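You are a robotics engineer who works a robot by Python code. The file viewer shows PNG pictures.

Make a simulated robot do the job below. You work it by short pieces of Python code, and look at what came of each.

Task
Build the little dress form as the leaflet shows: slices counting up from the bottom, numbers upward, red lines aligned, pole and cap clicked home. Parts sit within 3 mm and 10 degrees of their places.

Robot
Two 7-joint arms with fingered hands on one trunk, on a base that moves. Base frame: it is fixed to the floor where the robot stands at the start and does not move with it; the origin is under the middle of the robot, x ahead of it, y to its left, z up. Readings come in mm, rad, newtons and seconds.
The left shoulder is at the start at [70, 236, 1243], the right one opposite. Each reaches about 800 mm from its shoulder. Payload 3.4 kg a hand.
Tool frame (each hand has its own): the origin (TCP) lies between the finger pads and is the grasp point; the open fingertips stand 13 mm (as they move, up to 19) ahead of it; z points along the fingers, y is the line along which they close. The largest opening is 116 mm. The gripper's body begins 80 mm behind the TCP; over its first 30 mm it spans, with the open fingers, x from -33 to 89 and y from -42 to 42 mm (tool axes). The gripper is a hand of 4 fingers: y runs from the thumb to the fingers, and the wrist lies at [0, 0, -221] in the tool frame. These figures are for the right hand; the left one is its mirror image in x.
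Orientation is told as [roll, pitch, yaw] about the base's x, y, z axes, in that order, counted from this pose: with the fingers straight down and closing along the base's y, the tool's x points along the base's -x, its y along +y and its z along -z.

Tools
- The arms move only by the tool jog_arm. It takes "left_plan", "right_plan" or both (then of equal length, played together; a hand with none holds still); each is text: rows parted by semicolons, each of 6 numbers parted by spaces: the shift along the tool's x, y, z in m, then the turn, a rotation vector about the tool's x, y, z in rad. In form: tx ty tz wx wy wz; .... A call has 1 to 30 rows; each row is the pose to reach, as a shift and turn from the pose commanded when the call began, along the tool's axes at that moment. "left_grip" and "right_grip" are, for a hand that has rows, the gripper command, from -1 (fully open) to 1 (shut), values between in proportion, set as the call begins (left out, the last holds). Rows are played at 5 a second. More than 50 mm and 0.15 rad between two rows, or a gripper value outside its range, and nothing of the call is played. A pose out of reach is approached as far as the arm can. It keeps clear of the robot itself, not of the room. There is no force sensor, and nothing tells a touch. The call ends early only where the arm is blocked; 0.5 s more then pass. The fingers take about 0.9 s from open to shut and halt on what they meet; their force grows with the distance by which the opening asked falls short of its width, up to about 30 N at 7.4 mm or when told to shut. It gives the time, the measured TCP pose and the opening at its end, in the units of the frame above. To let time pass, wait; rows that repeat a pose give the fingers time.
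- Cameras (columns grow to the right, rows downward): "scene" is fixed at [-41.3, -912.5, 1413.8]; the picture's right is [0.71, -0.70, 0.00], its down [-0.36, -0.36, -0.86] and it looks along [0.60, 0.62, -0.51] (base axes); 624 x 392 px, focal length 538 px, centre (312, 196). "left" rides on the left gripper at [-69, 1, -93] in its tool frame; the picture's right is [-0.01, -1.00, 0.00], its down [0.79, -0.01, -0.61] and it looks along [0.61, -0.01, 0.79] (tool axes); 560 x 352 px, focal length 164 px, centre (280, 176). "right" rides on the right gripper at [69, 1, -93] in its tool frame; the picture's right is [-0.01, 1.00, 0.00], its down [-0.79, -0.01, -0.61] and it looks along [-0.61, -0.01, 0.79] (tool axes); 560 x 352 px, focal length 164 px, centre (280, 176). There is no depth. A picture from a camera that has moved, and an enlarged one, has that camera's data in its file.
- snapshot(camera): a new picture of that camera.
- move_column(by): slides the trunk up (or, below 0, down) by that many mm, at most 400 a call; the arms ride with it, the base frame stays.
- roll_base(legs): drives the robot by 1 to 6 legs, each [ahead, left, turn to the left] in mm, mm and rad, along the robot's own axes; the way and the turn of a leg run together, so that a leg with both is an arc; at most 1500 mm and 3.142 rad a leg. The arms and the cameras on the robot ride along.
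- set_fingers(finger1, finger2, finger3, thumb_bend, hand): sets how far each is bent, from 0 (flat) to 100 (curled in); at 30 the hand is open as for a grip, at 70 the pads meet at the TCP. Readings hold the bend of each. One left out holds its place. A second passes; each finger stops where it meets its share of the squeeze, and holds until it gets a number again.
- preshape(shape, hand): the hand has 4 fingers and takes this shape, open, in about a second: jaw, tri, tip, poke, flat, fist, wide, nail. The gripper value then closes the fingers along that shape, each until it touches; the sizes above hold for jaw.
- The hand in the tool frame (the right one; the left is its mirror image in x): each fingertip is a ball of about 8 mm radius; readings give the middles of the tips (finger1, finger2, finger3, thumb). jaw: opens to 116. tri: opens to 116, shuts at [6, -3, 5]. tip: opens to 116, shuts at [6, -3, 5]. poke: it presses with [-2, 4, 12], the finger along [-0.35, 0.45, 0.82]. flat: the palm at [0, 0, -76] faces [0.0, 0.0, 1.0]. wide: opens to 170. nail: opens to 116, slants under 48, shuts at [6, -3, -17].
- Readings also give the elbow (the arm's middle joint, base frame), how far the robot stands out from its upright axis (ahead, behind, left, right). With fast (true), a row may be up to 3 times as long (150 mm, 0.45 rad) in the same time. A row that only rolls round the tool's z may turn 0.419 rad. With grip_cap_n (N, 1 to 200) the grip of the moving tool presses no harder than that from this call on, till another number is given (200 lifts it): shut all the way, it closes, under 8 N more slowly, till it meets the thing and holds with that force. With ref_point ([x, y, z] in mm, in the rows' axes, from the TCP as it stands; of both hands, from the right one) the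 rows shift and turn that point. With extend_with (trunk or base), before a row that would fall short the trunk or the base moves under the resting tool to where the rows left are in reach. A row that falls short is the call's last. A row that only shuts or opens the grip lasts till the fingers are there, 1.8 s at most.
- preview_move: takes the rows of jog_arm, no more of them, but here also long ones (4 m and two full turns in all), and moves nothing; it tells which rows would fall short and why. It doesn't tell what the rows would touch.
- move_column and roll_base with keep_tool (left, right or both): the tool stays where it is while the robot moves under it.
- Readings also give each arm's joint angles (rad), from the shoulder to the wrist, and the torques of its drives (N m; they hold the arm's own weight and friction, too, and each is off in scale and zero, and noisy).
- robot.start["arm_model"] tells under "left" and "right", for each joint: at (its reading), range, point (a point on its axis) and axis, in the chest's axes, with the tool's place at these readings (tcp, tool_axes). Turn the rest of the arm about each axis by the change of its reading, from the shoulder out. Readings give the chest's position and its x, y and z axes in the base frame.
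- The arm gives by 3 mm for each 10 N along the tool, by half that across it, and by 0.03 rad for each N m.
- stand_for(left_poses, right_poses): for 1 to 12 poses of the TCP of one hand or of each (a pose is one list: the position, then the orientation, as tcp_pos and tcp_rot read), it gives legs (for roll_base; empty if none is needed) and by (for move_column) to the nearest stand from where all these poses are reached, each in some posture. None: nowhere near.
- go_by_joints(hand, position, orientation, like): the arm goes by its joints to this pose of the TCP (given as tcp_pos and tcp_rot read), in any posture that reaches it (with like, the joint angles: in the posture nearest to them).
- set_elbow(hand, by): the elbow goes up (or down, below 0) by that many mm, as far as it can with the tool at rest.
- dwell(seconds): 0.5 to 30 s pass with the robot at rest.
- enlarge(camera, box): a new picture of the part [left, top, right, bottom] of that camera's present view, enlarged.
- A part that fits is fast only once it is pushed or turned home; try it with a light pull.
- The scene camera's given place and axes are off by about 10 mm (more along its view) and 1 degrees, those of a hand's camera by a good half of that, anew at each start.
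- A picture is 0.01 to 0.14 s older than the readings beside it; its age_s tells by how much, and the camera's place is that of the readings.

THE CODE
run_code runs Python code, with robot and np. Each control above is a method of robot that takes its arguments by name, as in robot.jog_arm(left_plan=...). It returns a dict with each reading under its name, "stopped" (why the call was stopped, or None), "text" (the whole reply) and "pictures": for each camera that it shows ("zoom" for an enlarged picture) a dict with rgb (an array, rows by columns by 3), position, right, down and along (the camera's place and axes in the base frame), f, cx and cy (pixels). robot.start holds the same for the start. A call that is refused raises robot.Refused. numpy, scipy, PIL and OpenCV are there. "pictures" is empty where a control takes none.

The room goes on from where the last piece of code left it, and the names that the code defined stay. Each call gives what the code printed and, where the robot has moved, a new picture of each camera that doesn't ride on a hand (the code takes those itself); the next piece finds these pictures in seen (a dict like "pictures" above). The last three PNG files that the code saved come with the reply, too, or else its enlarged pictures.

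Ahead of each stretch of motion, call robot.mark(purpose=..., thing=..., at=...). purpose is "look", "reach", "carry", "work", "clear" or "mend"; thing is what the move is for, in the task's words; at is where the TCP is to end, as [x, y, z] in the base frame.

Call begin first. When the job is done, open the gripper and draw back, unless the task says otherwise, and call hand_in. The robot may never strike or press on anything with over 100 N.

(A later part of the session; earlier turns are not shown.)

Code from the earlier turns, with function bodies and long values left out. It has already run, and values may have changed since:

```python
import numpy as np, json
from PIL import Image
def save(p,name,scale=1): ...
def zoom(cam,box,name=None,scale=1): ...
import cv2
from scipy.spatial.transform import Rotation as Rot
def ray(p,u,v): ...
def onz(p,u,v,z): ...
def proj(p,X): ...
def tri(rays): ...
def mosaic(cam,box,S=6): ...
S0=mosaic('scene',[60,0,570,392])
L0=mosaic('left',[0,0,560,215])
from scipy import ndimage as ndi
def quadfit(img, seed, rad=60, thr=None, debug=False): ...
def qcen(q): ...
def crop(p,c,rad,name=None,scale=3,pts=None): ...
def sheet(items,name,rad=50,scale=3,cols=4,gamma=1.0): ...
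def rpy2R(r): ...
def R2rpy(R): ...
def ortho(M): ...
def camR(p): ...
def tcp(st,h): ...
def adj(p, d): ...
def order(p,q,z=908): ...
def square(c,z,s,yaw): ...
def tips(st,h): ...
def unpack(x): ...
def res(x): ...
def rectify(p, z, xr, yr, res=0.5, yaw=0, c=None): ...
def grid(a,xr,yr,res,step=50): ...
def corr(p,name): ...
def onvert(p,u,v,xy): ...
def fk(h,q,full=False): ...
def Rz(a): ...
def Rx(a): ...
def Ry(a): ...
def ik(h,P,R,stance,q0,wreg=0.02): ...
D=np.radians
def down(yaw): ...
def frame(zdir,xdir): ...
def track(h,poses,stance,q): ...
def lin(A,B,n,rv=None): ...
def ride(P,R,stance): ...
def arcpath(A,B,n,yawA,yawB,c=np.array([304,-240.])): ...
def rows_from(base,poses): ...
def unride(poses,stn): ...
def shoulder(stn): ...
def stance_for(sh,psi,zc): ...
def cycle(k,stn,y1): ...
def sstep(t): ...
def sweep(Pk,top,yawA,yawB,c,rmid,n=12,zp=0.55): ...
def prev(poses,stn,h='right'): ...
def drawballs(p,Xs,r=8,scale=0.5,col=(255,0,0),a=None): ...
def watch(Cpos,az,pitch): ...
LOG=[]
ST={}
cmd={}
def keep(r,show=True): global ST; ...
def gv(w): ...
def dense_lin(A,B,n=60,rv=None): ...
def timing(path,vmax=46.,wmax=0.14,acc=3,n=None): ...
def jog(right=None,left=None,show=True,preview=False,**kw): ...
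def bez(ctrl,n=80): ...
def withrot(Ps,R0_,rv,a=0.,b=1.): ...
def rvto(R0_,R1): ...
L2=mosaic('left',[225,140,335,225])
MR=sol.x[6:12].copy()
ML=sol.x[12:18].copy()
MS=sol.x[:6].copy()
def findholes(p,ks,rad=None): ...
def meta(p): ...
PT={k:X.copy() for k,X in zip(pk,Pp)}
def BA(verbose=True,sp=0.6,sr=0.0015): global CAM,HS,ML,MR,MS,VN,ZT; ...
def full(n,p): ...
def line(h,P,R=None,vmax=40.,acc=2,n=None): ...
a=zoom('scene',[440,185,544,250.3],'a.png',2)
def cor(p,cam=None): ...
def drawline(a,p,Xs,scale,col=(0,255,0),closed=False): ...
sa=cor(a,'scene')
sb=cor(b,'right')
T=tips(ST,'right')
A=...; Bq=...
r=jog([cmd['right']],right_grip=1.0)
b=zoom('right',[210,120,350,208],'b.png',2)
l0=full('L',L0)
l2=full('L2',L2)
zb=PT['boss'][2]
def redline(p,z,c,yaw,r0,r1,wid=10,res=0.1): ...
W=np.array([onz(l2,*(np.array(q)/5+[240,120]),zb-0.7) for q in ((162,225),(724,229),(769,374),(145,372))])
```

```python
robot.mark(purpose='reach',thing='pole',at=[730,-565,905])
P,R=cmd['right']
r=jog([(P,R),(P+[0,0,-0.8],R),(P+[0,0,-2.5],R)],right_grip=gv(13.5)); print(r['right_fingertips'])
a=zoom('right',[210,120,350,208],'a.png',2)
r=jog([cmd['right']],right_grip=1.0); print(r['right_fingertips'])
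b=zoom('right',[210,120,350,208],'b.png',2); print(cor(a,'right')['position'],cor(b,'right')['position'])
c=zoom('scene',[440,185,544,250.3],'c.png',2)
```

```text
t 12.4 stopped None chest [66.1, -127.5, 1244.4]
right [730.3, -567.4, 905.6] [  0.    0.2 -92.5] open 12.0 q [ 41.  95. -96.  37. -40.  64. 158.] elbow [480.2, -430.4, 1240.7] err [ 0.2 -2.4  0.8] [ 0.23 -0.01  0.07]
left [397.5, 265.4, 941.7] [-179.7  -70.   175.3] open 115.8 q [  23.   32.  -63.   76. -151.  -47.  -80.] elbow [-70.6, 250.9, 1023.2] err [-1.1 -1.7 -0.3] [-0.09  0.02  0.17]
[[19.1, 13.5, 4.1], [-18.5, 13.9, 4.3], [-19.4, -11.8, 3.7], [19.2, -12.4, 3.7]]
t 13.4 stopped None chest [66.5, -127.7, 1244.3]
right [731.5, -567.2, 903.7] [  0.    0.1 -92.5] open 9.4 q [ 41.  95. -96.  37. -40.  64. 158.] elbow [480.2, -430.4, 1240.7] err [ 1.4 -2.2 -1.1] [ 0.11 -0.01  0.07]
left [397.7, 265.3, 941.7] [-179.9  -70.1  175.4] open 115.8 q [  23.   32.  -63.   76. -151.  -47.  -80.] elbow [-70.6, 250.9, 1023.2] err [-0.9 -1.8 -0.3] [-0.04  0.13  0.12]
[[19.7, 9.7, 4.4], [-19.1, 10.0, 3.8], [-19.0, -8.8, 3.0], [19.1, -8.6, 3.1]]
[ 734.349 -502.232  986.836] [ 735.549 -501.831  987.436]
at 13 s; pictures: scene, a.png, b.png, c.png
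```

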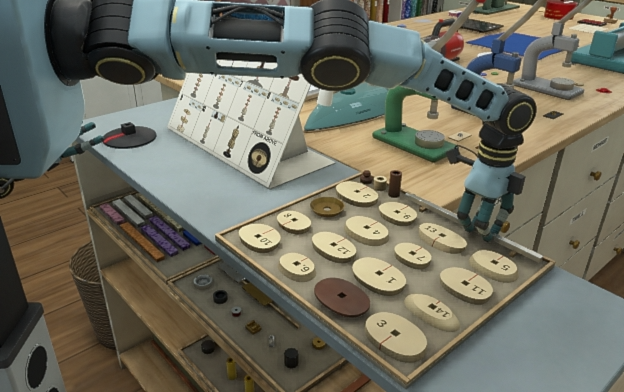

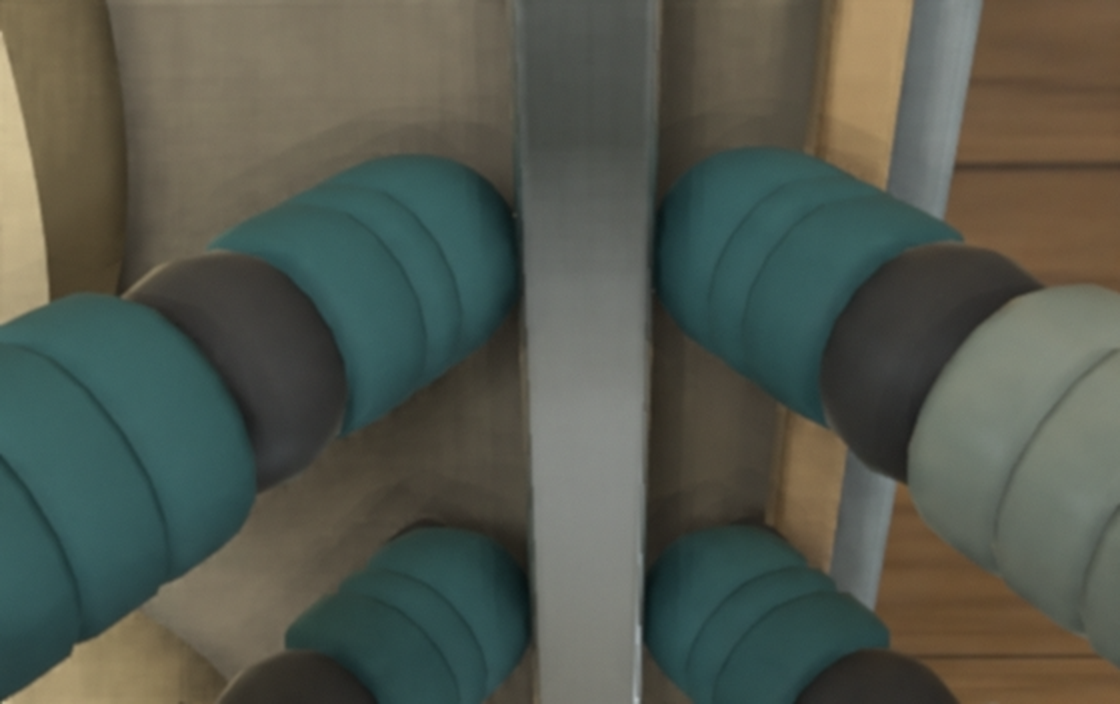

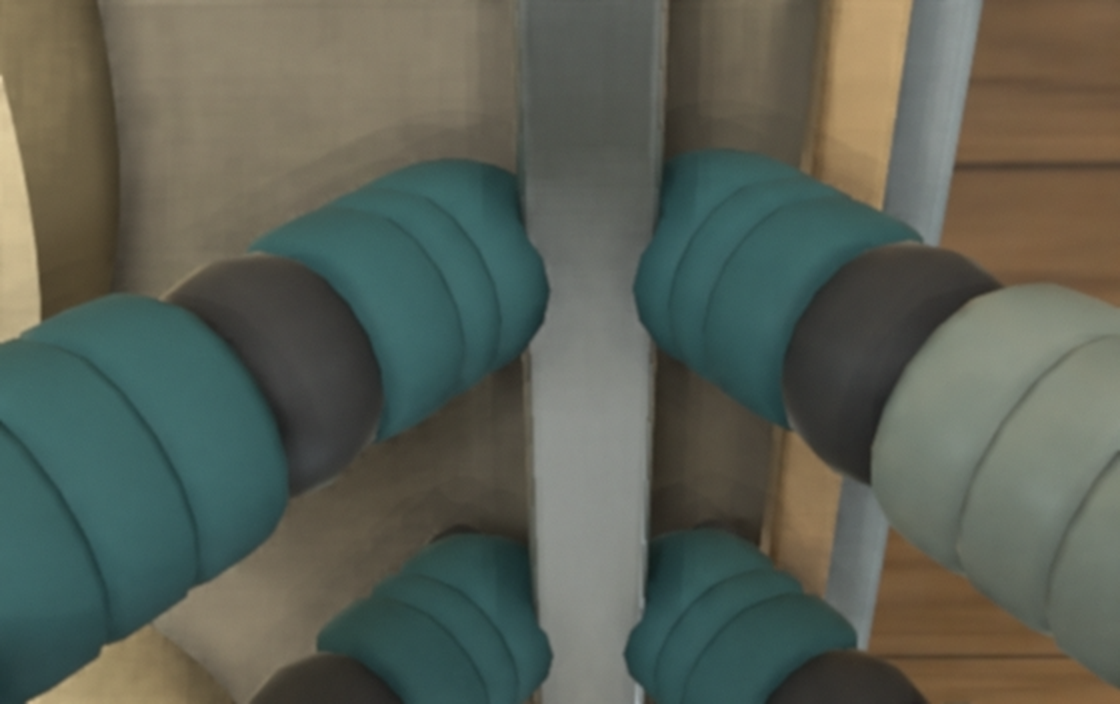

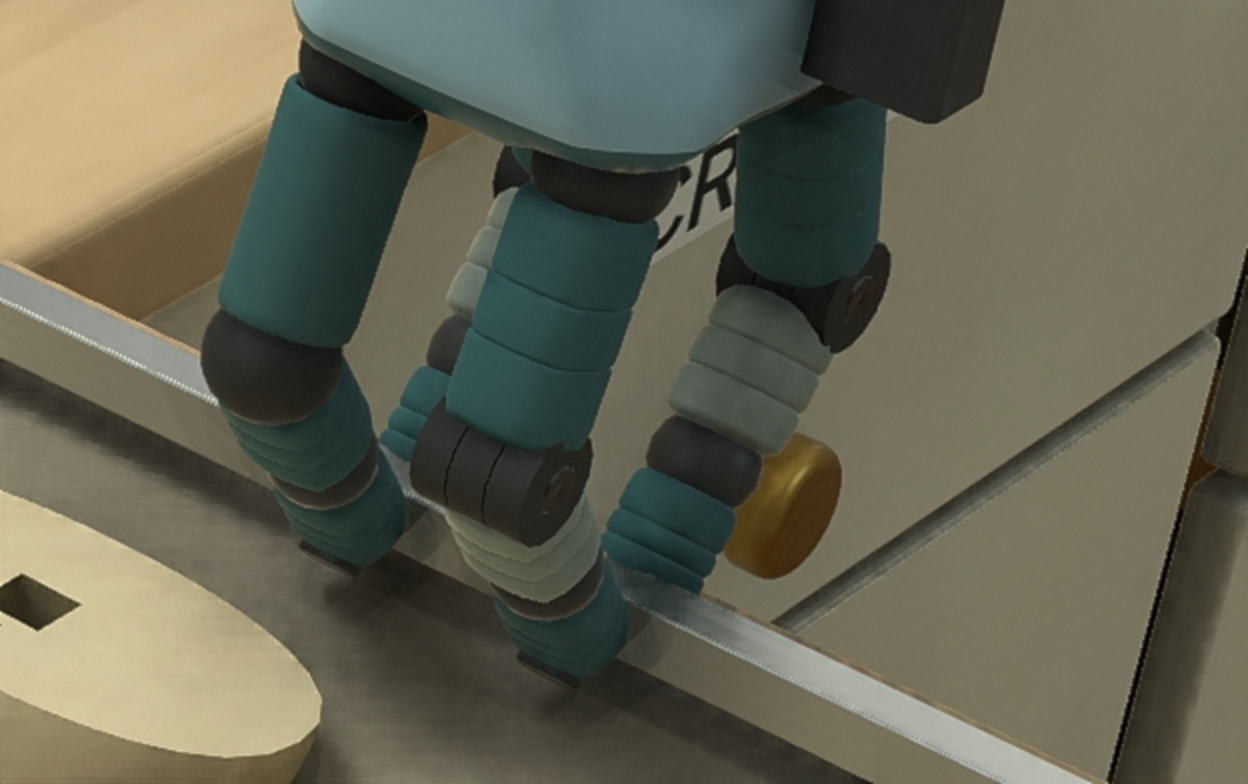

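```python
SY=D(-3.5)
RI=frame([np.cos(SY+np.pi/2),np.sin(SY+np.pi/2),0],[0,0,1])
P0,R0_=cmd['right']; Ph=np.array([497.7,253.7,1054.])
Ps=bez([P0,P0+[0,0,110],[660,-470,1085],[535,-170,1095],[505,150,1085],Ph+[0,0,25],Ph],160)
path=withrot(Ps,R0_,rvto(R0_,RI),0.06,0.8)
rows=timing(path,acc=3); print(len(rows))
for P,R in rows: print(P.round(),'foot',(P+R@[-113,0,5]).round(),'top',(P+R@[168,0,5]).round(),'wrist',(P+R@[0,0,-221]).round())
print(jog(rows,preview=True))
```

```text
24
[ 730. -565.  917.] foot [ 725. -678.  912.] top [ 738. -397.  912.] wrist [ 730. -565. 1138.]
[ 728. -563.  944.] foot [ 723. -676.  939.] top [ 736. -395.  939.] wrist [ 728. -563. 1165.]
[ 722. -553.  984.] foot [ 717. -666.  974.] top [ 729. -385.  987.] wrist [ 721. -564. 1205.]
[ 708. -532. 1021.] foot [ 703. -643.  999.] top [ 715. -365. 1041.] wrist [ 706. -564. 1240.]
[ 688. -501. 1047.] foot [ 683. -609. 1015.] top [ 696. -337. 1083.] wrist [ 686. -554. 1261.]
[ 668. -464. 1063.] foot [ 663. -569. 1020.] top [ 675. -305. 1115.] wrist [ 664. -539. 1271.]
[ 647. -425. 1073.] foot [ 642. -525. 1021.] top [ 655. -271. 1141.] wrist [ 642. -520. 1273.]
[ 628. -385. 1081.] foot [ 624. -479. 1018.] top [ 635. -239. 1163.] wrist [ 622. -499. 1270.]
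[ 610. -344. 1085.] foot [ 606. -432. 1014.] top [ 617. -206. 1182.] wrist [ 603. -476. 1263.]
[ 594. -302. 1088.] foot [ 590. -382. 1009.] top [ 600. -175. 1198.] wrist [ 585. -450. 1252.]
[ 578. -260. 1090.] foot [ 575. -332. 1003.] top [ 584. -143. 1212.] wrist [ 569. -423. 1239.]
[ 565. -217. 1091.] foot [ 561. -280.  998.] top [ 570. -113. 1223.] wrist [ 554. -394. 1223.]
[ 553. -173. 1092.] foot [ 550. -227.  992.] top [ 557.  -83. 1233.] wrist [ 542. -363. 1205.]
[ 542. -129. 1092.] foot [ 540. -173.  987.] top [ 546.  -53. 1241.] wrist [ 531. -329. 1186.]
[ 534.  -85. 1091.] foot [ 532. -118.  983.] top [ 537.  -24. 1248.] wrist [ 521. -293. 1165.]
[ 526.  -41. 1090.] foot [525. -63. 979.] top [ 529.    5. 1252.] wrist [ 514. -255. 1144.]
[ 520.    4. 1089.] foot [520.  -7. 977.] top [ 522.   33. 1255.] wrist [ 507. -214. 1121.]
[ 515.   49. 1088.] foot [515.  49. 975.] top [ 516.   62. 1255.] wrist [ 502. -171. 1098.]
[ 511.   94. 1086.] foot [511.  99. 973.] top [ 511.   99. 1254.] wrist [ 497. -127. 1086.]
[ 507.  139. 1084.] foot [507. 144. 971.] top [ 507.  144. 1252.] wrist [ 493.  -82. 1084.]
[ 503.  184. 1082.] foot [503. 189. 969.] top [ 503.  189. 1250.] wrist [ 490.  -37. 1082.]
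[ 500.  225. 1076.] foot [500. 230. 963.] top [ 500.  230. 1244.] wrist [ 486.    5. 1076.]
[ 498.  249. 1065.] foot [498. 254. 952.] top [ 498.  254. 1233.] wrist [ 485.   29. 1065.]
[ 498.  254. 1054.] foot [498. 259. 941.] top [ 498.  259. 1222.] wrist [ 484.   33. 1054.]
every row is in reach
right fingertips at the last pose, as now bent (base frame): [[508.0, 257.0, 1073.0], [508.0, 257.0, 1035.0], [489.0, 257.0, 1035.0], [489.0, 257.0, 1073.0]]
at 13 s; pictures: scene
```

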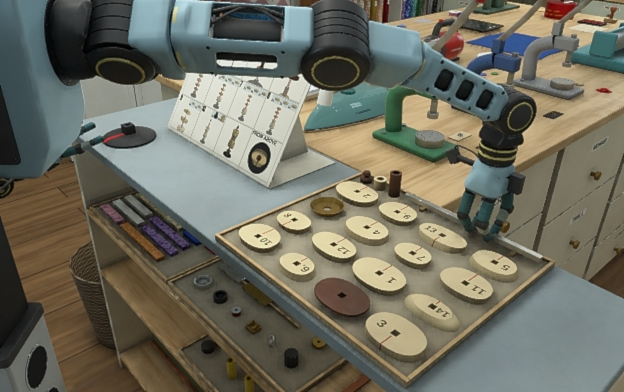

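```python
rows=timing(path,acc=4)
robot.mark(purpose='carry',thing='pole',at=[498,254,1054])
r=jog(rows); print(r['right_fingertips'])
ST3=dict(ST)
a=robot.snapshot(camera='right')['pictures']['right']; b=robot.snapshot(camera='left')['pictures']['left']
save(a,'a.png',2); save(b,'b.png',2)
```

```text
t 19.1 stopped None chest [65.8, -125.2, 1242.4]
right [497.4, 253.5, 1056.6] [118.3  89.8  24.6] open 9.5 q [  85.   47. -119.  109.  120.   38.   52.] elbow [555.6, -221.7, 1212.1] err [-0.3 -0.2  2.6] [ 0.09 -0.2  -0.18]
left [397.7, 268.1, 940.3] [-179.7  -70.   175.2] open 115.8 q [  22.   32.  -62.   76. -152.  -47.  -80.] elbow [-72.0, 248.3, 1025.2] err [-0.9  1.  -1.7] [-0.09  0.02  0.  ]
[[19.7, 9.7, 4.4], [-19.1, 10.0, 3.8], [-19.0, -8.8, 3.0], [19.1, -8.2, 2.7]]
at 19 s; pictures: scene, a.png, b.png
```

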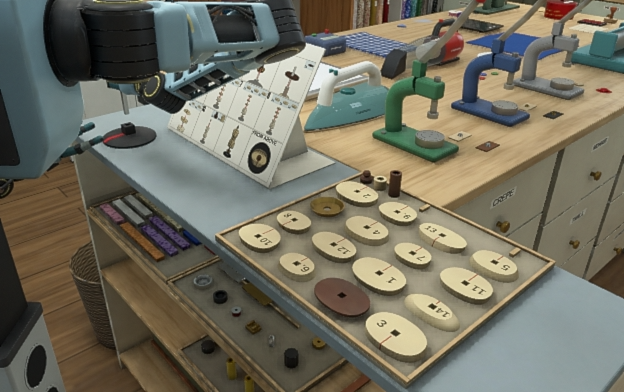

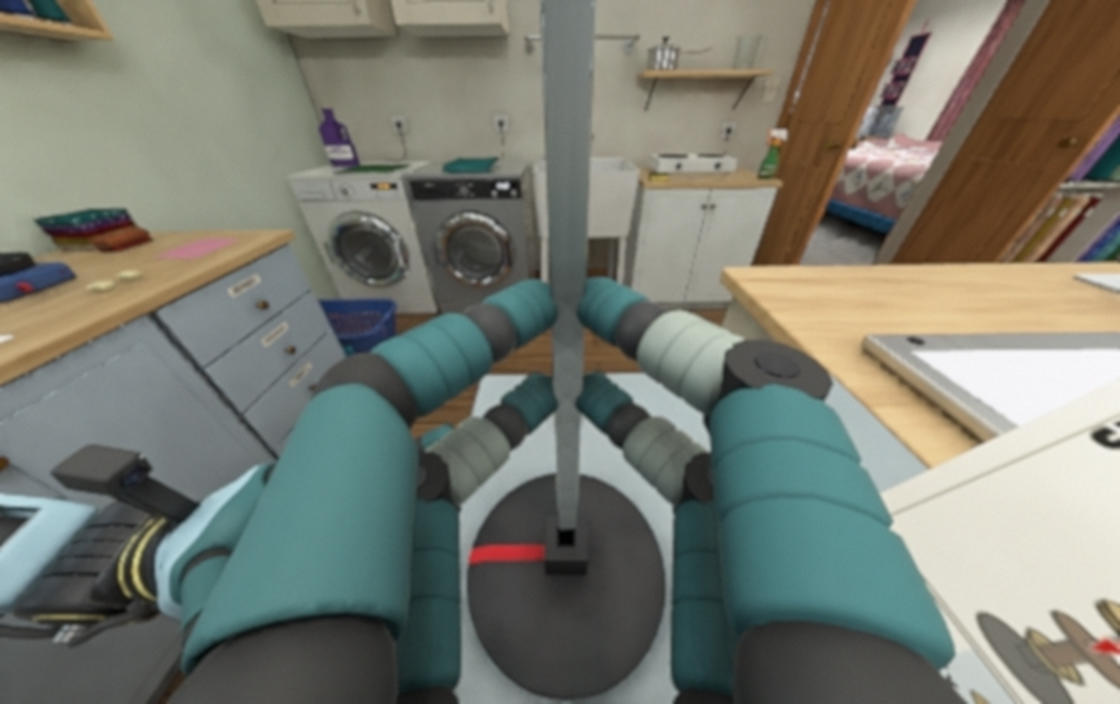

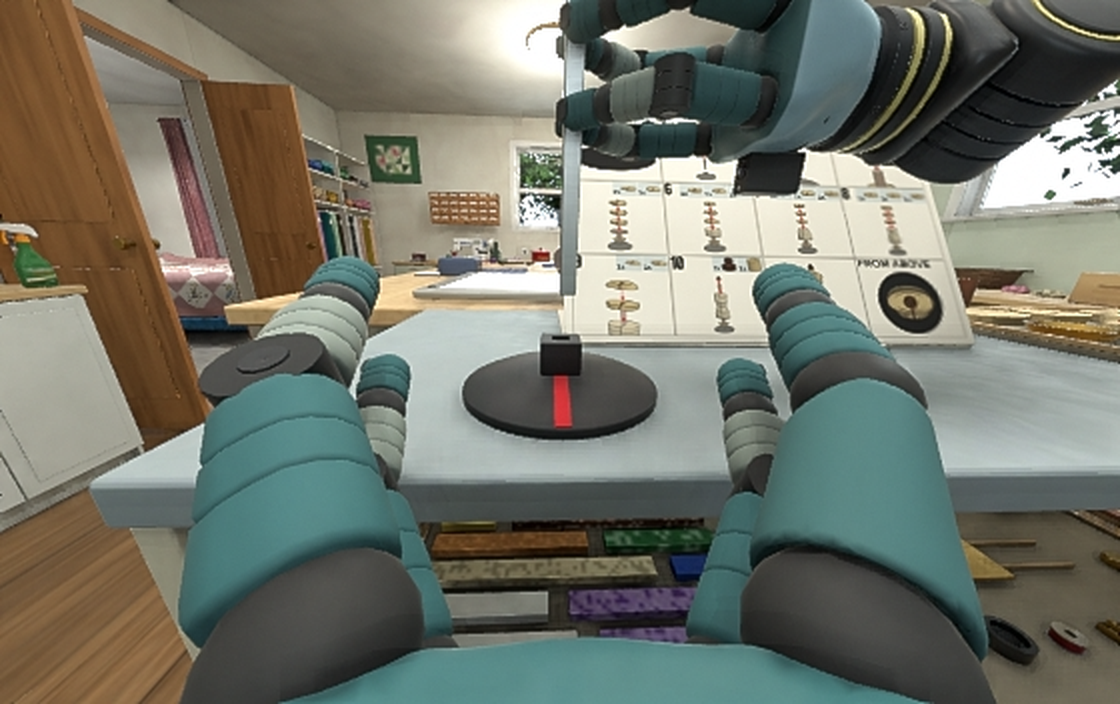

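```python
R3=mosaic('right',[236,0,329,300]); L3=mosaic('left',[236,0,329,200])
Image.fromarray(np.hstack([(255*(R3['rgb'][600:1800]/255.)**0.7).astype(np.uint8),L3['rgb']])).save('a.png')
sheet([(R3,(282,1620)),(L3,(275,950))],'b.png',rad=110,scale=4,cols=2,gamma=0.55)
print(R3['position'],L3['position'],L2['position'])
```

```text
[ 493.7  158.2 1125.3] [286.  278.6 974.6] [285.3 277.8 975.5]
at 19 s; pictures: a.png, b.png
```

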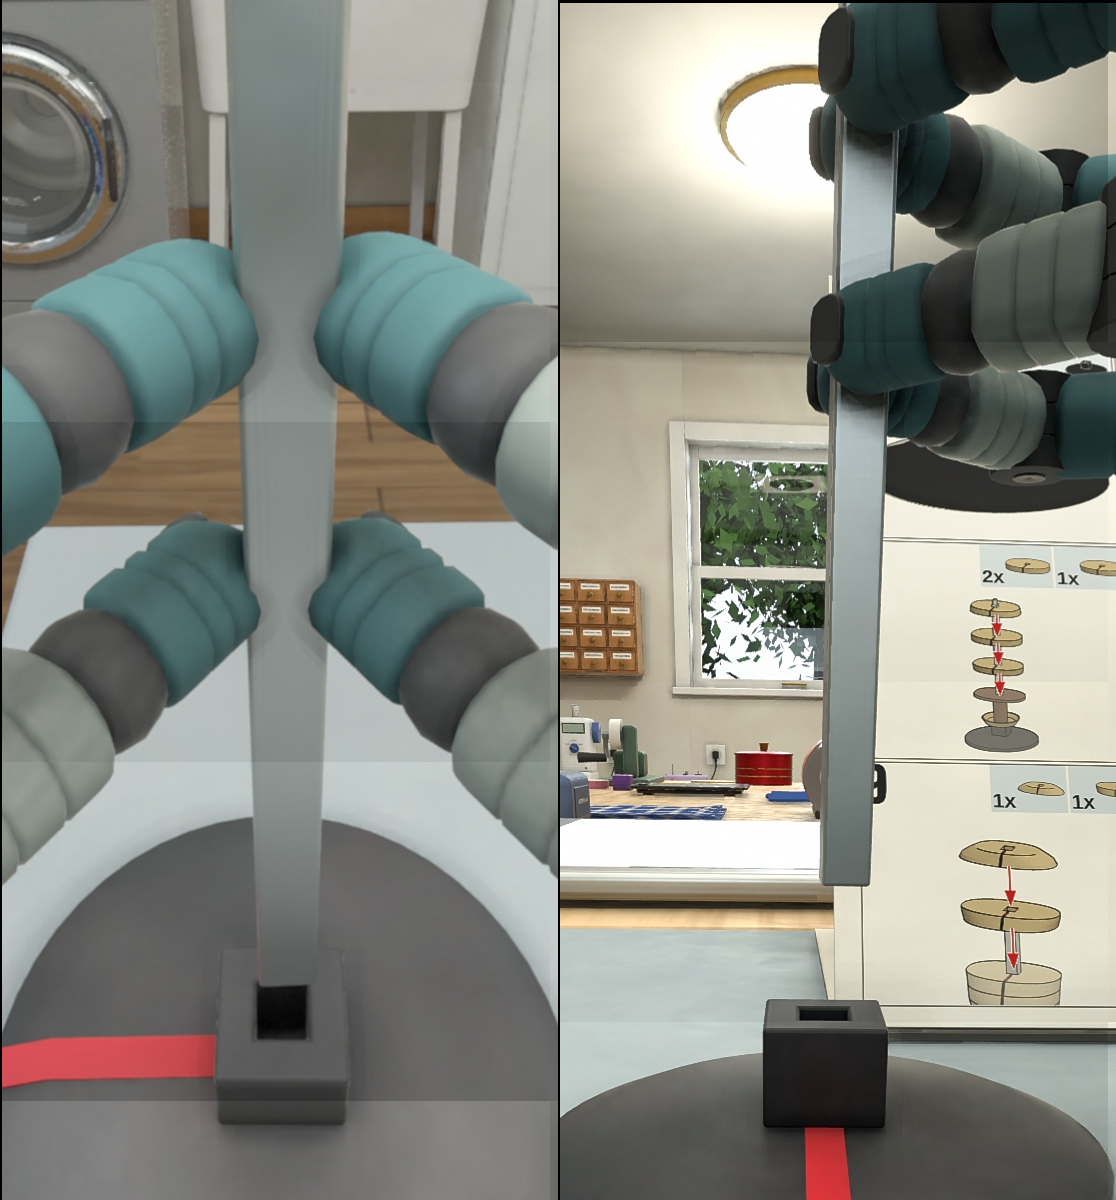

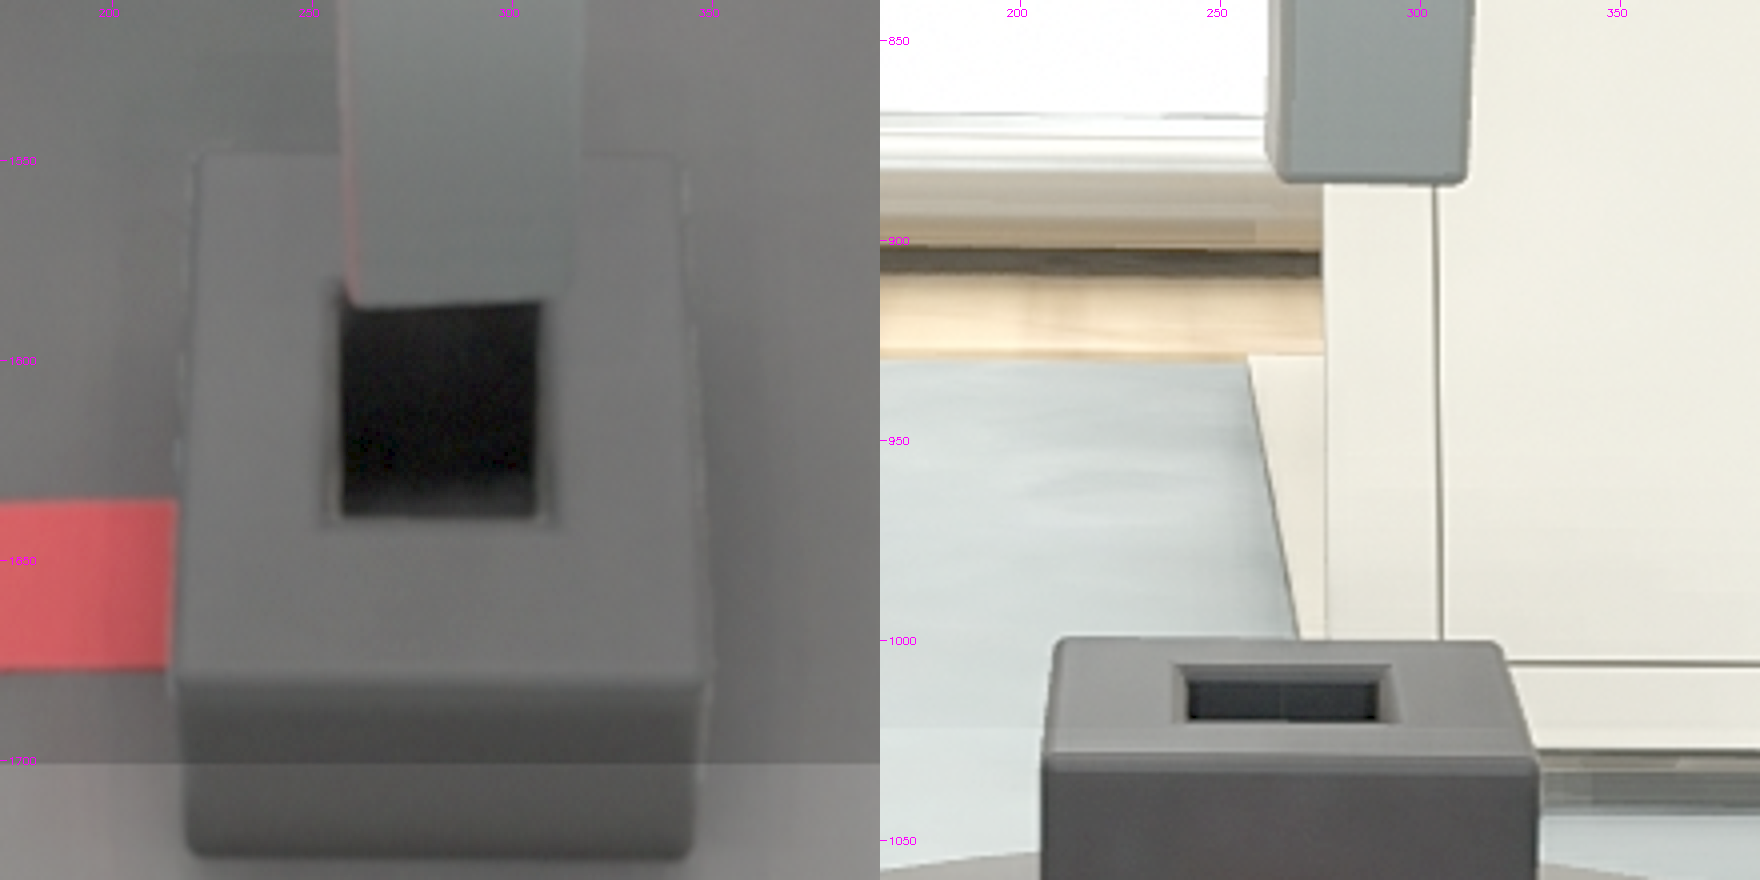

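```python
def edge_pts(img,a,b,hw=6,n=30,avg=3,sign=0,sig=0.8):
    # subpixel strongest edge near segment a-b (continuous px coords)
    a=np.array(a,float);b=np.array(b,float);t=(b-a)/np.linalg.norm(b-a);nn=np.array([-t[1],t[0]])
    s=np.arange(-hw,hw+.01,0.25); out=[]
    for f in np.linspace(0,1,n):
        c=a+(b-a)*f; G=c[None,None]+s[None,:,None]*nn+np.arange(-avg,avg+1)[:,None,None]*t-0.5
        v=cv2.remap(img,G[...,0].astype(np.float32),G[...,1].astype(np.float32),cv2.INTER_CUBIC).astype(float).mean(0)
        g=ndi.gaussian_filter1d(v,sig*4,axis=0,order=1,mode='nearest')
        m=np.linalg.norm(g,axis=1) if sign==0 else sign*g.sum(1)
        i=int(np.argmax(m[2:-2]))+2; d=(m[i-1]-m[i+1])/(2*(m[i-1]-2*m[i]+m[i+1])-1e-12)
        out.append(c+(s[i]+np.clip(d,-1,1)*0.25)*nn)
    return np.array(out)
def rfit(P,tol=0.6):
    best=None; rng=np.random.default_rng(0)
    for _ in range(200):
        i,j=rng.choice(len(P),2,replace=False); t=P[j]-P[i]; t/=np.linalg.norm(t); d=abs((P-P[i])@[-t[1],t[0]]); ok=d<tol
        if best is None or ok.sum()>best.sum(): best=ok
    Q=P[best]; m=Q.mean(0); t=np.linalg.svd(Q-m,full_matrices=False)[2][0]
    return m,t,best.mean()
def atv(L,v): m,t,_=L; return m[0]+t[0]*(v-m[1])/t[1]
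def plane2(p,q1,q2):
    o,d1=ray(p,*q1); _,d2=ray(p,*q2); n=np.cross(d1,d2); n/=np.linalg.norm(n); return n,n@o
def axis2(pl1,pl2,z):
    A=np.array([pl1[0][:2],pl2[0][:2]]); return np.linalg.solve(A,[pl1[1]-pl1[0][2]*z,pl2[1]-pl2[0][2]*z])
r3=cor(R3);l3=cor(L3)
eRl=rfit(np.vstack([edge_pts(R3['rgb'],(249,1290),(254,1410),6),edge_pts(R3['rgb'],(227,620),(232,800),6),edge_pts(R3['rgb'],(240,1000),(243,1100),6)]))
eRr=rfit(np.vstack([edge_pts(R3['rgb'],(327,1290),(321,1410),6),edge_pts(R3['rgb'],(349,620),(344,800),6),edge_pts(R3['rgb'],(337,1000),(333,1100),6)]))
eLl=rfit(edge_pts(L3['rgb'],(272,420),(262,870),5,60)); eLr=rfit(edge_pts(L3['rgb'],(327,510),(312,870),5,60))
print(eRl,eRr,eLl,eLr)
plR=plane2(r3,((atv(eRl,700)+atv(eRr,700))/2,700),((atv(eRl,1580)+atv(eRr,1580))/2,1580))
plL=plane2(l3,((atv(eLl,420)+atv(eLr,420))/2,420),((atv(eLl,880)+atv(eLr,880))/2,880))
a0=axis2(plR,plL,942);a1=axis2(plR,plL,1042); print('axis',a0,a1,'lean deg',np.degrees((a1-a0)/100))
oR=np.array([172,1510]);oL=np.array([165,840])
bR=np.array([(195,153),(688,153),(708,681),(172,685)])/4+oR
bL=(np.array([(1056,641),(1502,644),(1540,762),(1041,759)])-[880,0])/4+oL
hL=(np.array([(1172,663),(1393,665),(1401,723),(1172,721)])-[880,0])/4+oL
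print('socket',tri([ray(r3,*qcen(bR)),ray(l3,*qcen(bL))]),tri([ray(r3,*qcen(bR)),ray(l3,*qcen(hL))]))
So=tri([ray(r3,*qcen(bR)),ray(l3,*qcen(hL))])[0]
W=np.array([onz(r3,*q,So[2]-0.3) for q in bR]); print(W, np.degrees(np.arctan2(*((W[1]+W[2])-(W[0]+W[3]))[[1,0]])),np.degrees(np.arctan2(*((W[0]+W[1])-(W[2]+W[3]))[[1,0]])))
print('hole near corners',[onz(r3,*(np.array(q)/4+oR),So[2]-0.7) for q in ((341,516),(538,516))])
print('red',redline(r3,896,So[:2],D(176),16,42))
ft=onvert(l3,289,885.7,a0-[5,0]); print('foot',ft)
e=rfit(edge_pts(R3['rgb'],oR+np.array([365,306])/4,oR+np.array([535,300])/4,4,15,2)); A_=onz(r3,*(e[0]-e[1]*20),ft[2]);B_=onz(r3,*(e[0]+e[1]*20),ft[2]); print(A_,B_,np.degrees(np.arctan((B_-A_)[1]/(B_-A_)[0])))
e=rfit(edge_pts(R3['rgb'],oR+np.array([350,516])/4,oR+np.array([530,516])/4,4,15,2)); A_=onz(r3,*(e[0]-e[1]*20),So[2]);B_=onz(r3,*(e[0]+e[1]*20),So[2]); print(A_,B_,np.degrees(np.arctan((B_-A_)[1]/(B_-A_)[0])))
e=rfit(edge_pts(R3['rgb'],oR+np.array([210,858])/4,oR+np.array([670,858])/4,4,25,2)); A_=onz(r3,*(e[0]-e[1]*20),896);B_=onz(r3,*(e[0]+e[1]*20),896); print(A_,B_,np.degrees(np.arctan((B_-A_)[1]/(B_-A_)[0])))
```

```text
(array([ 241.968, 1093.698]), array([-0.036, -0.999]), np.float64(0.5666666666666667)) (array([ 333.039, 1111.322]), array([ 0.038, -0.999]), np.float64(0.8333333333333334)) (array([266.013, 646.568]), array([ 0.022, -1.   ]), np.float64(0.8)) (array([319.772, 681.732]), array([-0.038,  0.999]), np.float64(0.9166666666666666))
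axis [501.447 255.405] [500.784 254.821] lean deg [-0.38  -0.335]
socket (array([500.941, 259.528, 915.919]), [np.float64(0.2814740337386642), np.float64(0.281474033738909)]) (array([500.946, 259.479, 916.208]), [np.float64(0.2083475861275392), np.float64(0.2083475861276913)])
[[488.907 273.287 915.908]
 [514.83  271.773 915.908]
 [512.773 246.737 915.908]
 [487.322 248.029 915.908]] -3.1261887966712867 85.85731234010271
hole near corners [array([495.717, 255.208, 915.508]), array([505.381, 254.65 , 915.508])]
red (np.float64(177.67546252172232), np.float64(-0.5040543472688266), np.float64(1.0))
foot [496.45  255.431 944.579]
[497.151 251.584 944.579] [504.198 251.474 944.579] -0.8899634269398561
[496.634 254.752 916.208] [504.445 254.219 916.208] -3.9040101022337894
[496.056 247.096 896.   ] [504.112 246.588 896.   ] -3.6107089599034254
at 19 s; pictures: none, as the robot has not moved
```

```python
def align(u,v):
    u=u/np.linalg.norm(u);v=v/np.linalg.norm(v);c=np.cross(u,v);n=np.linalg.norm(c)
    return np.eye(3) if n<1e-9 else Rot.from_rotvec(c/n*np.arctan2(n,u@v)).as_matrix()
def moved(h,feat,target,dR):
    P,R=cmd[h]; return np.array(target,float)+dR@(P-np.array(feat,float)),dR@R
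dR=Rz(D(-2.0))@align(np.r_[a1-a0,100],np.array([0,0,1.]))
Pn,Rn=moved('right',np.r_[a0,944.6],So+[0,0,3.0],dR); print(Pn)
P0,R0_=cmd['right']
path=withrot(bez([P0,np.r_[Pn[:2],P0[2]-8],Pn],30),R0_,rvto(R0_,Rn),0,0.7)
robot.mark(purpose='carry',thing='pole',at=[float(v) for v in Pn.round()])
r=jog(timing(path,vmax=12,acc=1.5))
R4=mosaic('right',[236,100,329,300]); L4=mosaic('left',[236,60,329,200])
sheet([(R4,(282,930)),(L4,(270,640))],'b.png',rad=110,scale=4,cols=2,gamma=0.55)
```

```text
[ 497.889  258.519 1028.639]
t 21.0 stopped None chest [65.8, -125.1, 1242.4]
right [497.3, 260.3, 1028.8] [ -22.7   89.6 -118. ] open 9.5 q [  81.   44. -119.  105.  120.   41.   51.] elbow [548.6, -210.4, 1197.1] err [-0.6  1.8  0.2] [-0.07 -0.18  0.22]
left [397.7, 268.1, 940.3] [-179.7  -70.   175.2] open 115.8 q [  22.   32.  -62.   76. -152.  -47.  -80.] elbow [-72.0, 248.3, 1025.2] err [-0.9  1.  -1.7] [-0.09  0.02  0.  ]
at 21 s; pictures: scene, b.png
```

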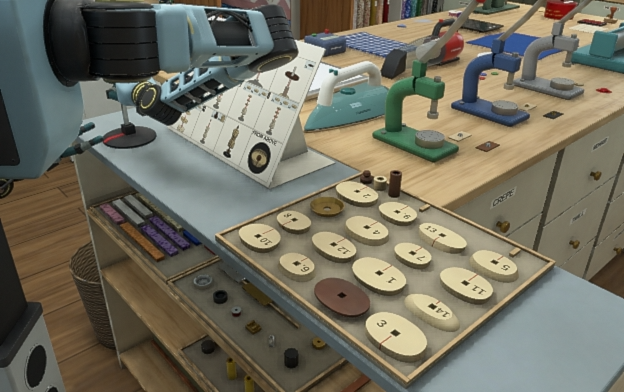

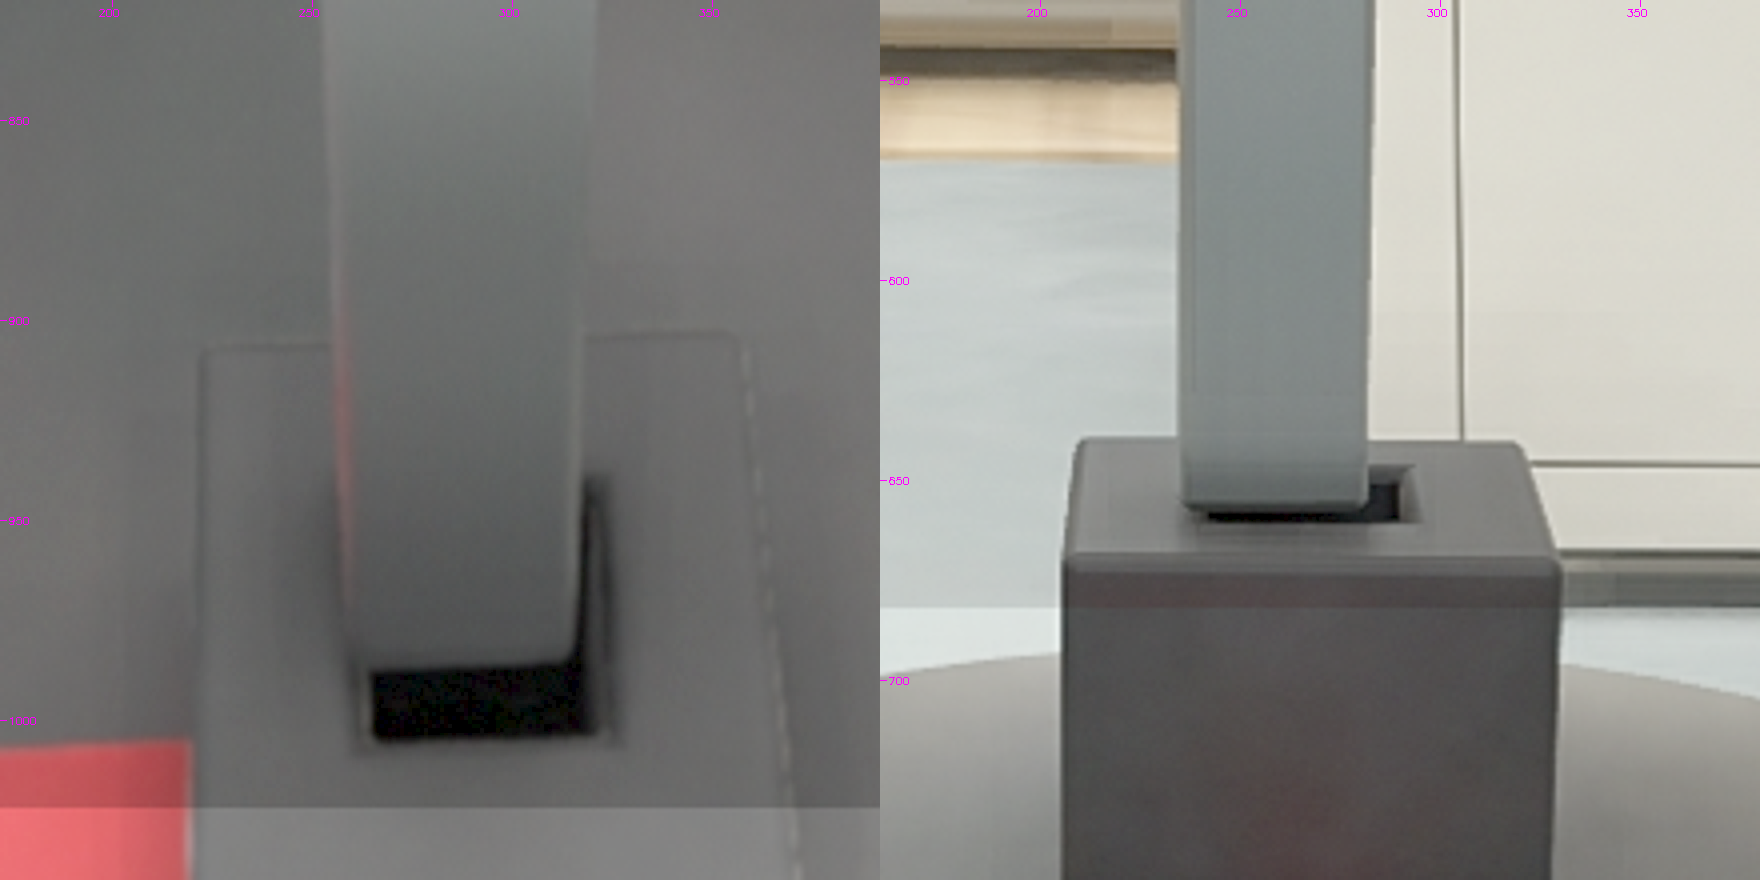

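```python
def nudge(d,h='right',dR=None,**kw):
    P,R=cmd[h]; return jog(**{h:[(P+np.array(d,float),R if dR is None else dR@R)]},**kw)
r=nudge([0.8,-1.6,0.2])
def two(bR,bL,cR,cL,rad=110,scale=4,gamma=0.55,name='b.png'):
    Rm=mosaic('right',bR); Lm=mosaic('left',bL); sheet([(Rm,cR),(Lm,cL)],name,rad=rad,scale=scale,cols=2,gamma=gamma); return Rm,Lm
R5,L5=two([236,228,327,284],[236,140,327,196],(282,162),(270,160))
```

```text
t 21.4 stopped None chest [65.8, -125.1, 1242.4]
right [496.7, 257.3, 1029.6] [ -23.5   89.7 -118.9] open 9.5 q [  81.   44. -119.  105.  120.   41.   51.] elbow [549.0, -211.1, 1194.3] err [-2.   0.4  0.8] [ 0.03 -0.23  0.1 ]
left [397.8, 268.1, 940.3] [-179.7  -70.   175.2] open 115.8 q [  22.   32.  -62.   76. -152.  -47.  -80.] elbow [-72.0, 248.3, 1025.2] err [-0.8  1.  -1.7] [-0.09  0.02  0.  ]
at 21 s; pictures: scene, b.png
```

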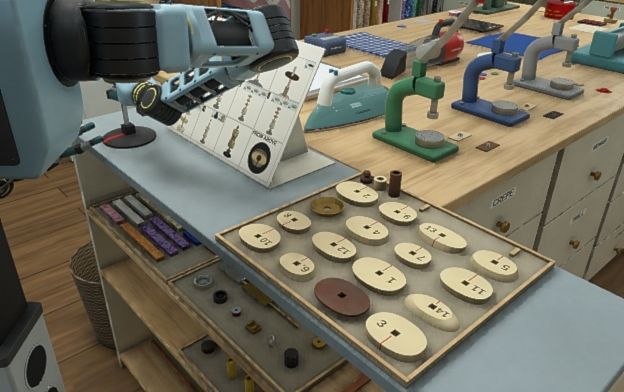

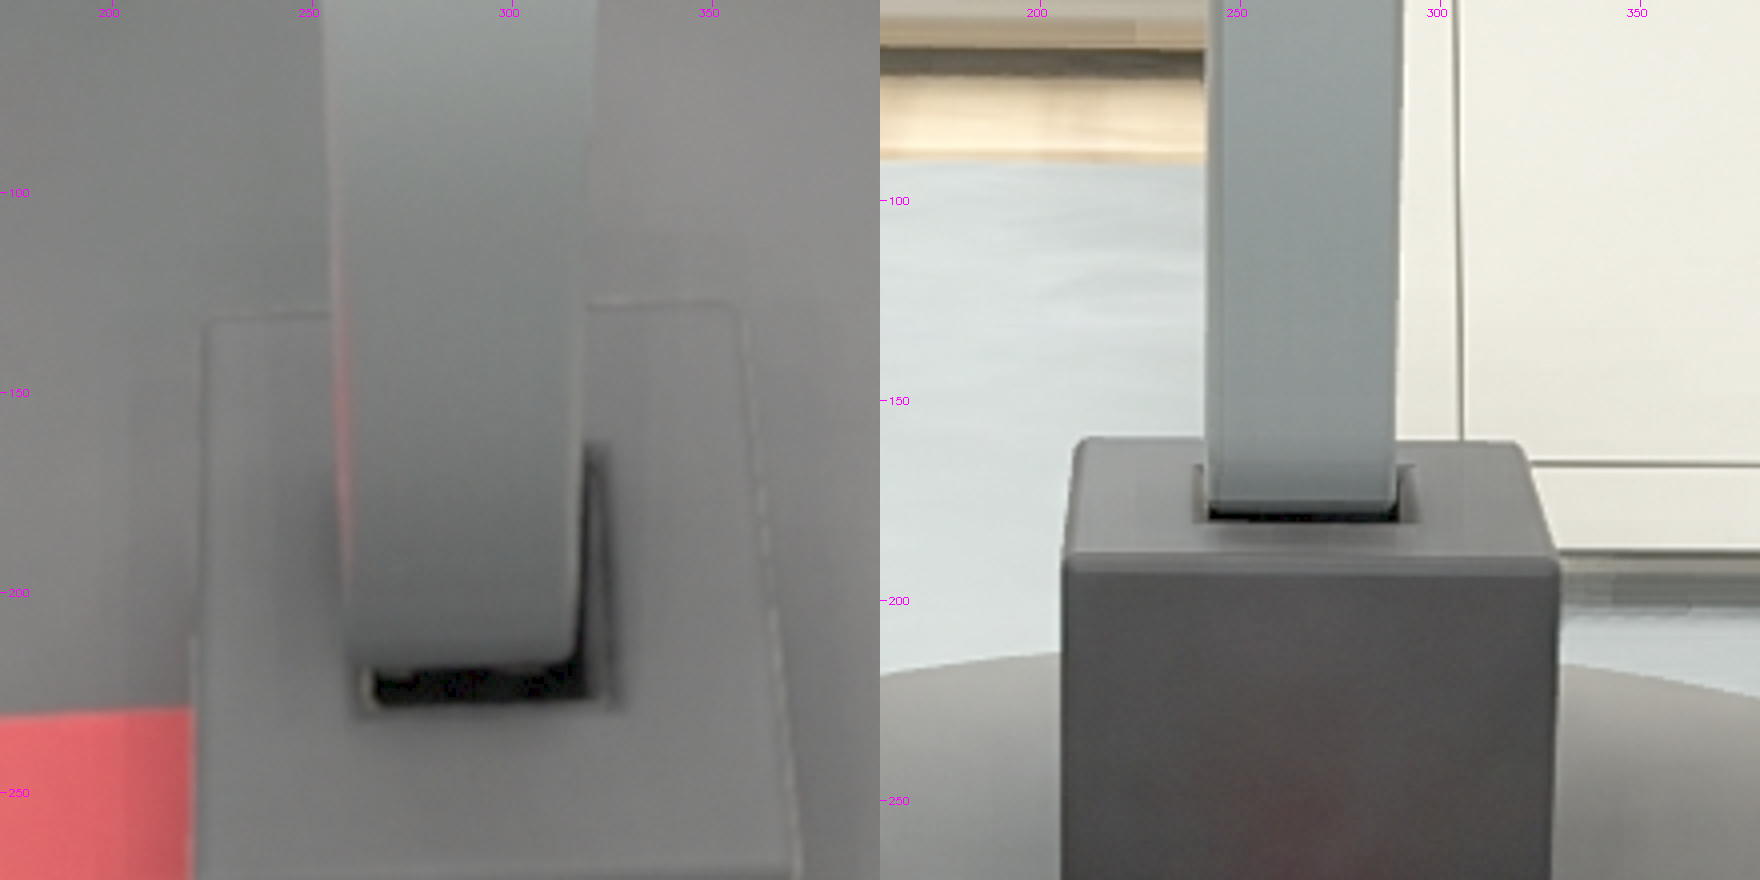

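```python
r=nudge([0.9,-0.05,0])
R5,L5=two([236,228,327,284],[236,140,327,196],(282,162),(270,160))
```

```text
t 22.0 stopped None chest [64.9, -124.8, 1243.2]
right [499.6, 256.7, 1029.3] [ -27.6   89.6 -123. ] open 9.5 q [  82.   44. -120.  105.  120.   42.   52.] elbow [551.6, -208.9, 1199.2] err [ 0.  -0.2  0.5] [-0.01 -0.18  0.05]
left [397.7, 268.2, 940.2] [-179.7  -70.   175.2] open 115.8 q [  22.   32.  -62.   76. -152.  -47.  -80.] elbow [-72.0, 248.3, 1025.2] err [-0.9  1.1 -1.8] [-0.09  0.02  0.  ]
at 22 s; pictures: scene, b.png
```

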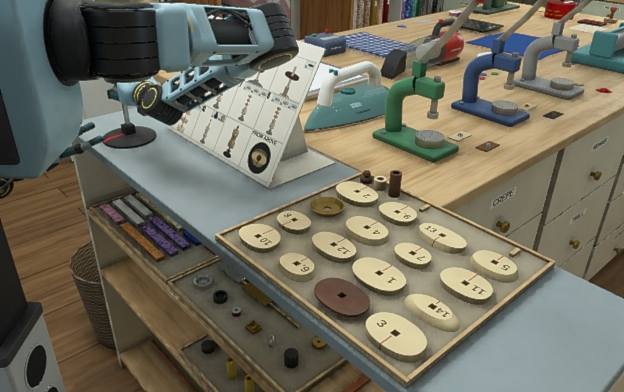

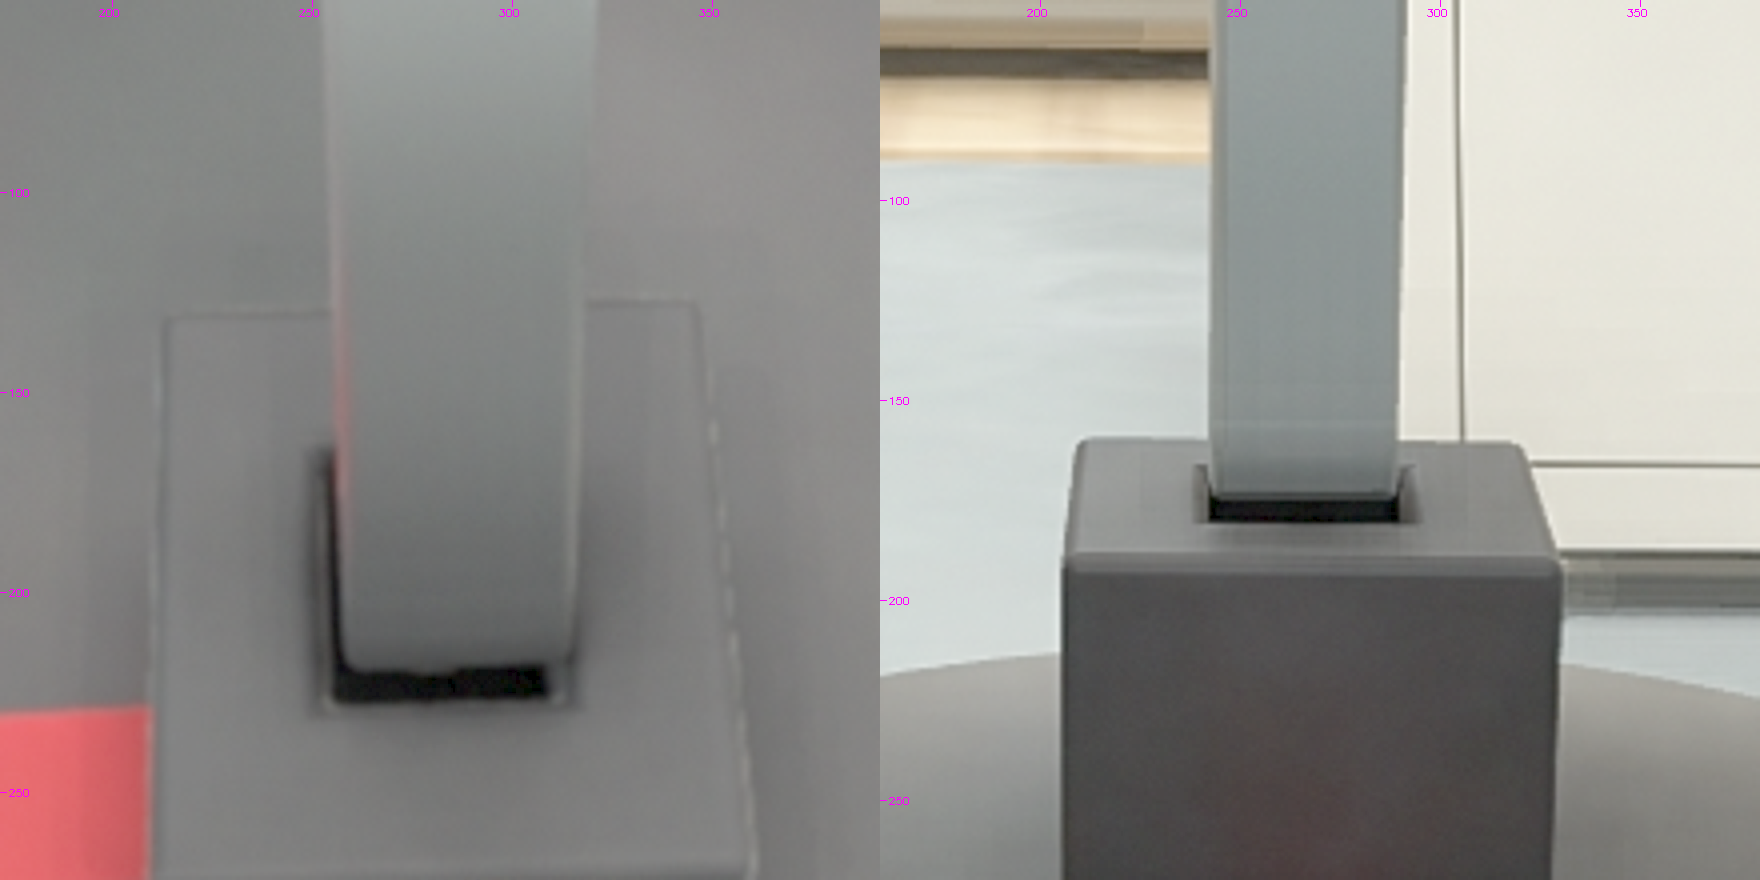

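```python
r=keep(robot.dwell(seconds=0.5))
R6,L6=two([236,228,327,284],[236,140,327,196],(282,162),(270,160))
def shift(A,B,box):
    l,t,r_,b=box; a=A['rgb'][t:b,l:r_].astype(np.float32).mean(2); c=B['rgb'][t:b,l:r_].astype(np.float32).mean(2)
    w=np.eye(2,3,dtype=np.float32); cv2.findTransformECC(a,c,w,cv2.MOTION_TRANSLATION,(3,100,1e-6),None,5); return w[:,2]
print(shift(R5,R6,(150,215,360,300)),shift(L5,L6,(232,100,300,176)))
for s,c in LOG[-5:]: print(s['clock'],s['right_joint angles'],s['right_joint torques'])
```

```text
t 22.5 stopped None chest [64.9, -124.8, 1243.1]
right [499.5, 256.9, 1029.5] [ -23.3   89.6 -118.4] open 9.5 q [  82.   44. -120.  105.  120.   42.   52.] elbow [552.8, -206.2, 1202.2] err [-0.1  0.   0.7] [-0.07 -0.18  0.39]
left [397.8, 268.1, 940.3] [-179.7  -70.   175.2] open 115.8 q [  22.   32.  -62.   76. -152.  -47.  -80.] elbow [-72.0, 248.3, 1025.2] err [-0.8  1.  -1.7] [-0.09  0.02  0.  ]
[0.552 0.588] [-1.026  0.149]
19.1 [1.492, 0.822, -2.079, 1.897, 2.087, 0.67, 0.909] [10.12, 0.07, 5.88, 0.91, -0.37, 0.66, 0.0]
21.0 [1.421, 0.763, -2.072, 1.831, 2.094, 0.721, 0.895] [9.64, 1.08, 5.56, 1.49, -0.41, 0.65, 0.0]
21.4 [1.421, 0.768, -2.072, 1.836, 2.093, 0.721, 0.895] [9.94, 0.94, 5.6, 1.27, -0.44, 0.61, 0.02]
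22.0 [1.433, 0.761, -2.091, 1.829, 2.087, 0.73, 0.913] [10.1, 0.33, 5.43, 0.81, -0.39, 0.63, 0.03]
22.5 [1.435, 0.761, -2.091, 1.829, 2.089, 0.73, 0.911] [10.0, 0.41, 5.83, 1.14, -0.39, 0.59, 0.01]
at 23 s; pictures: scene, b.png
```

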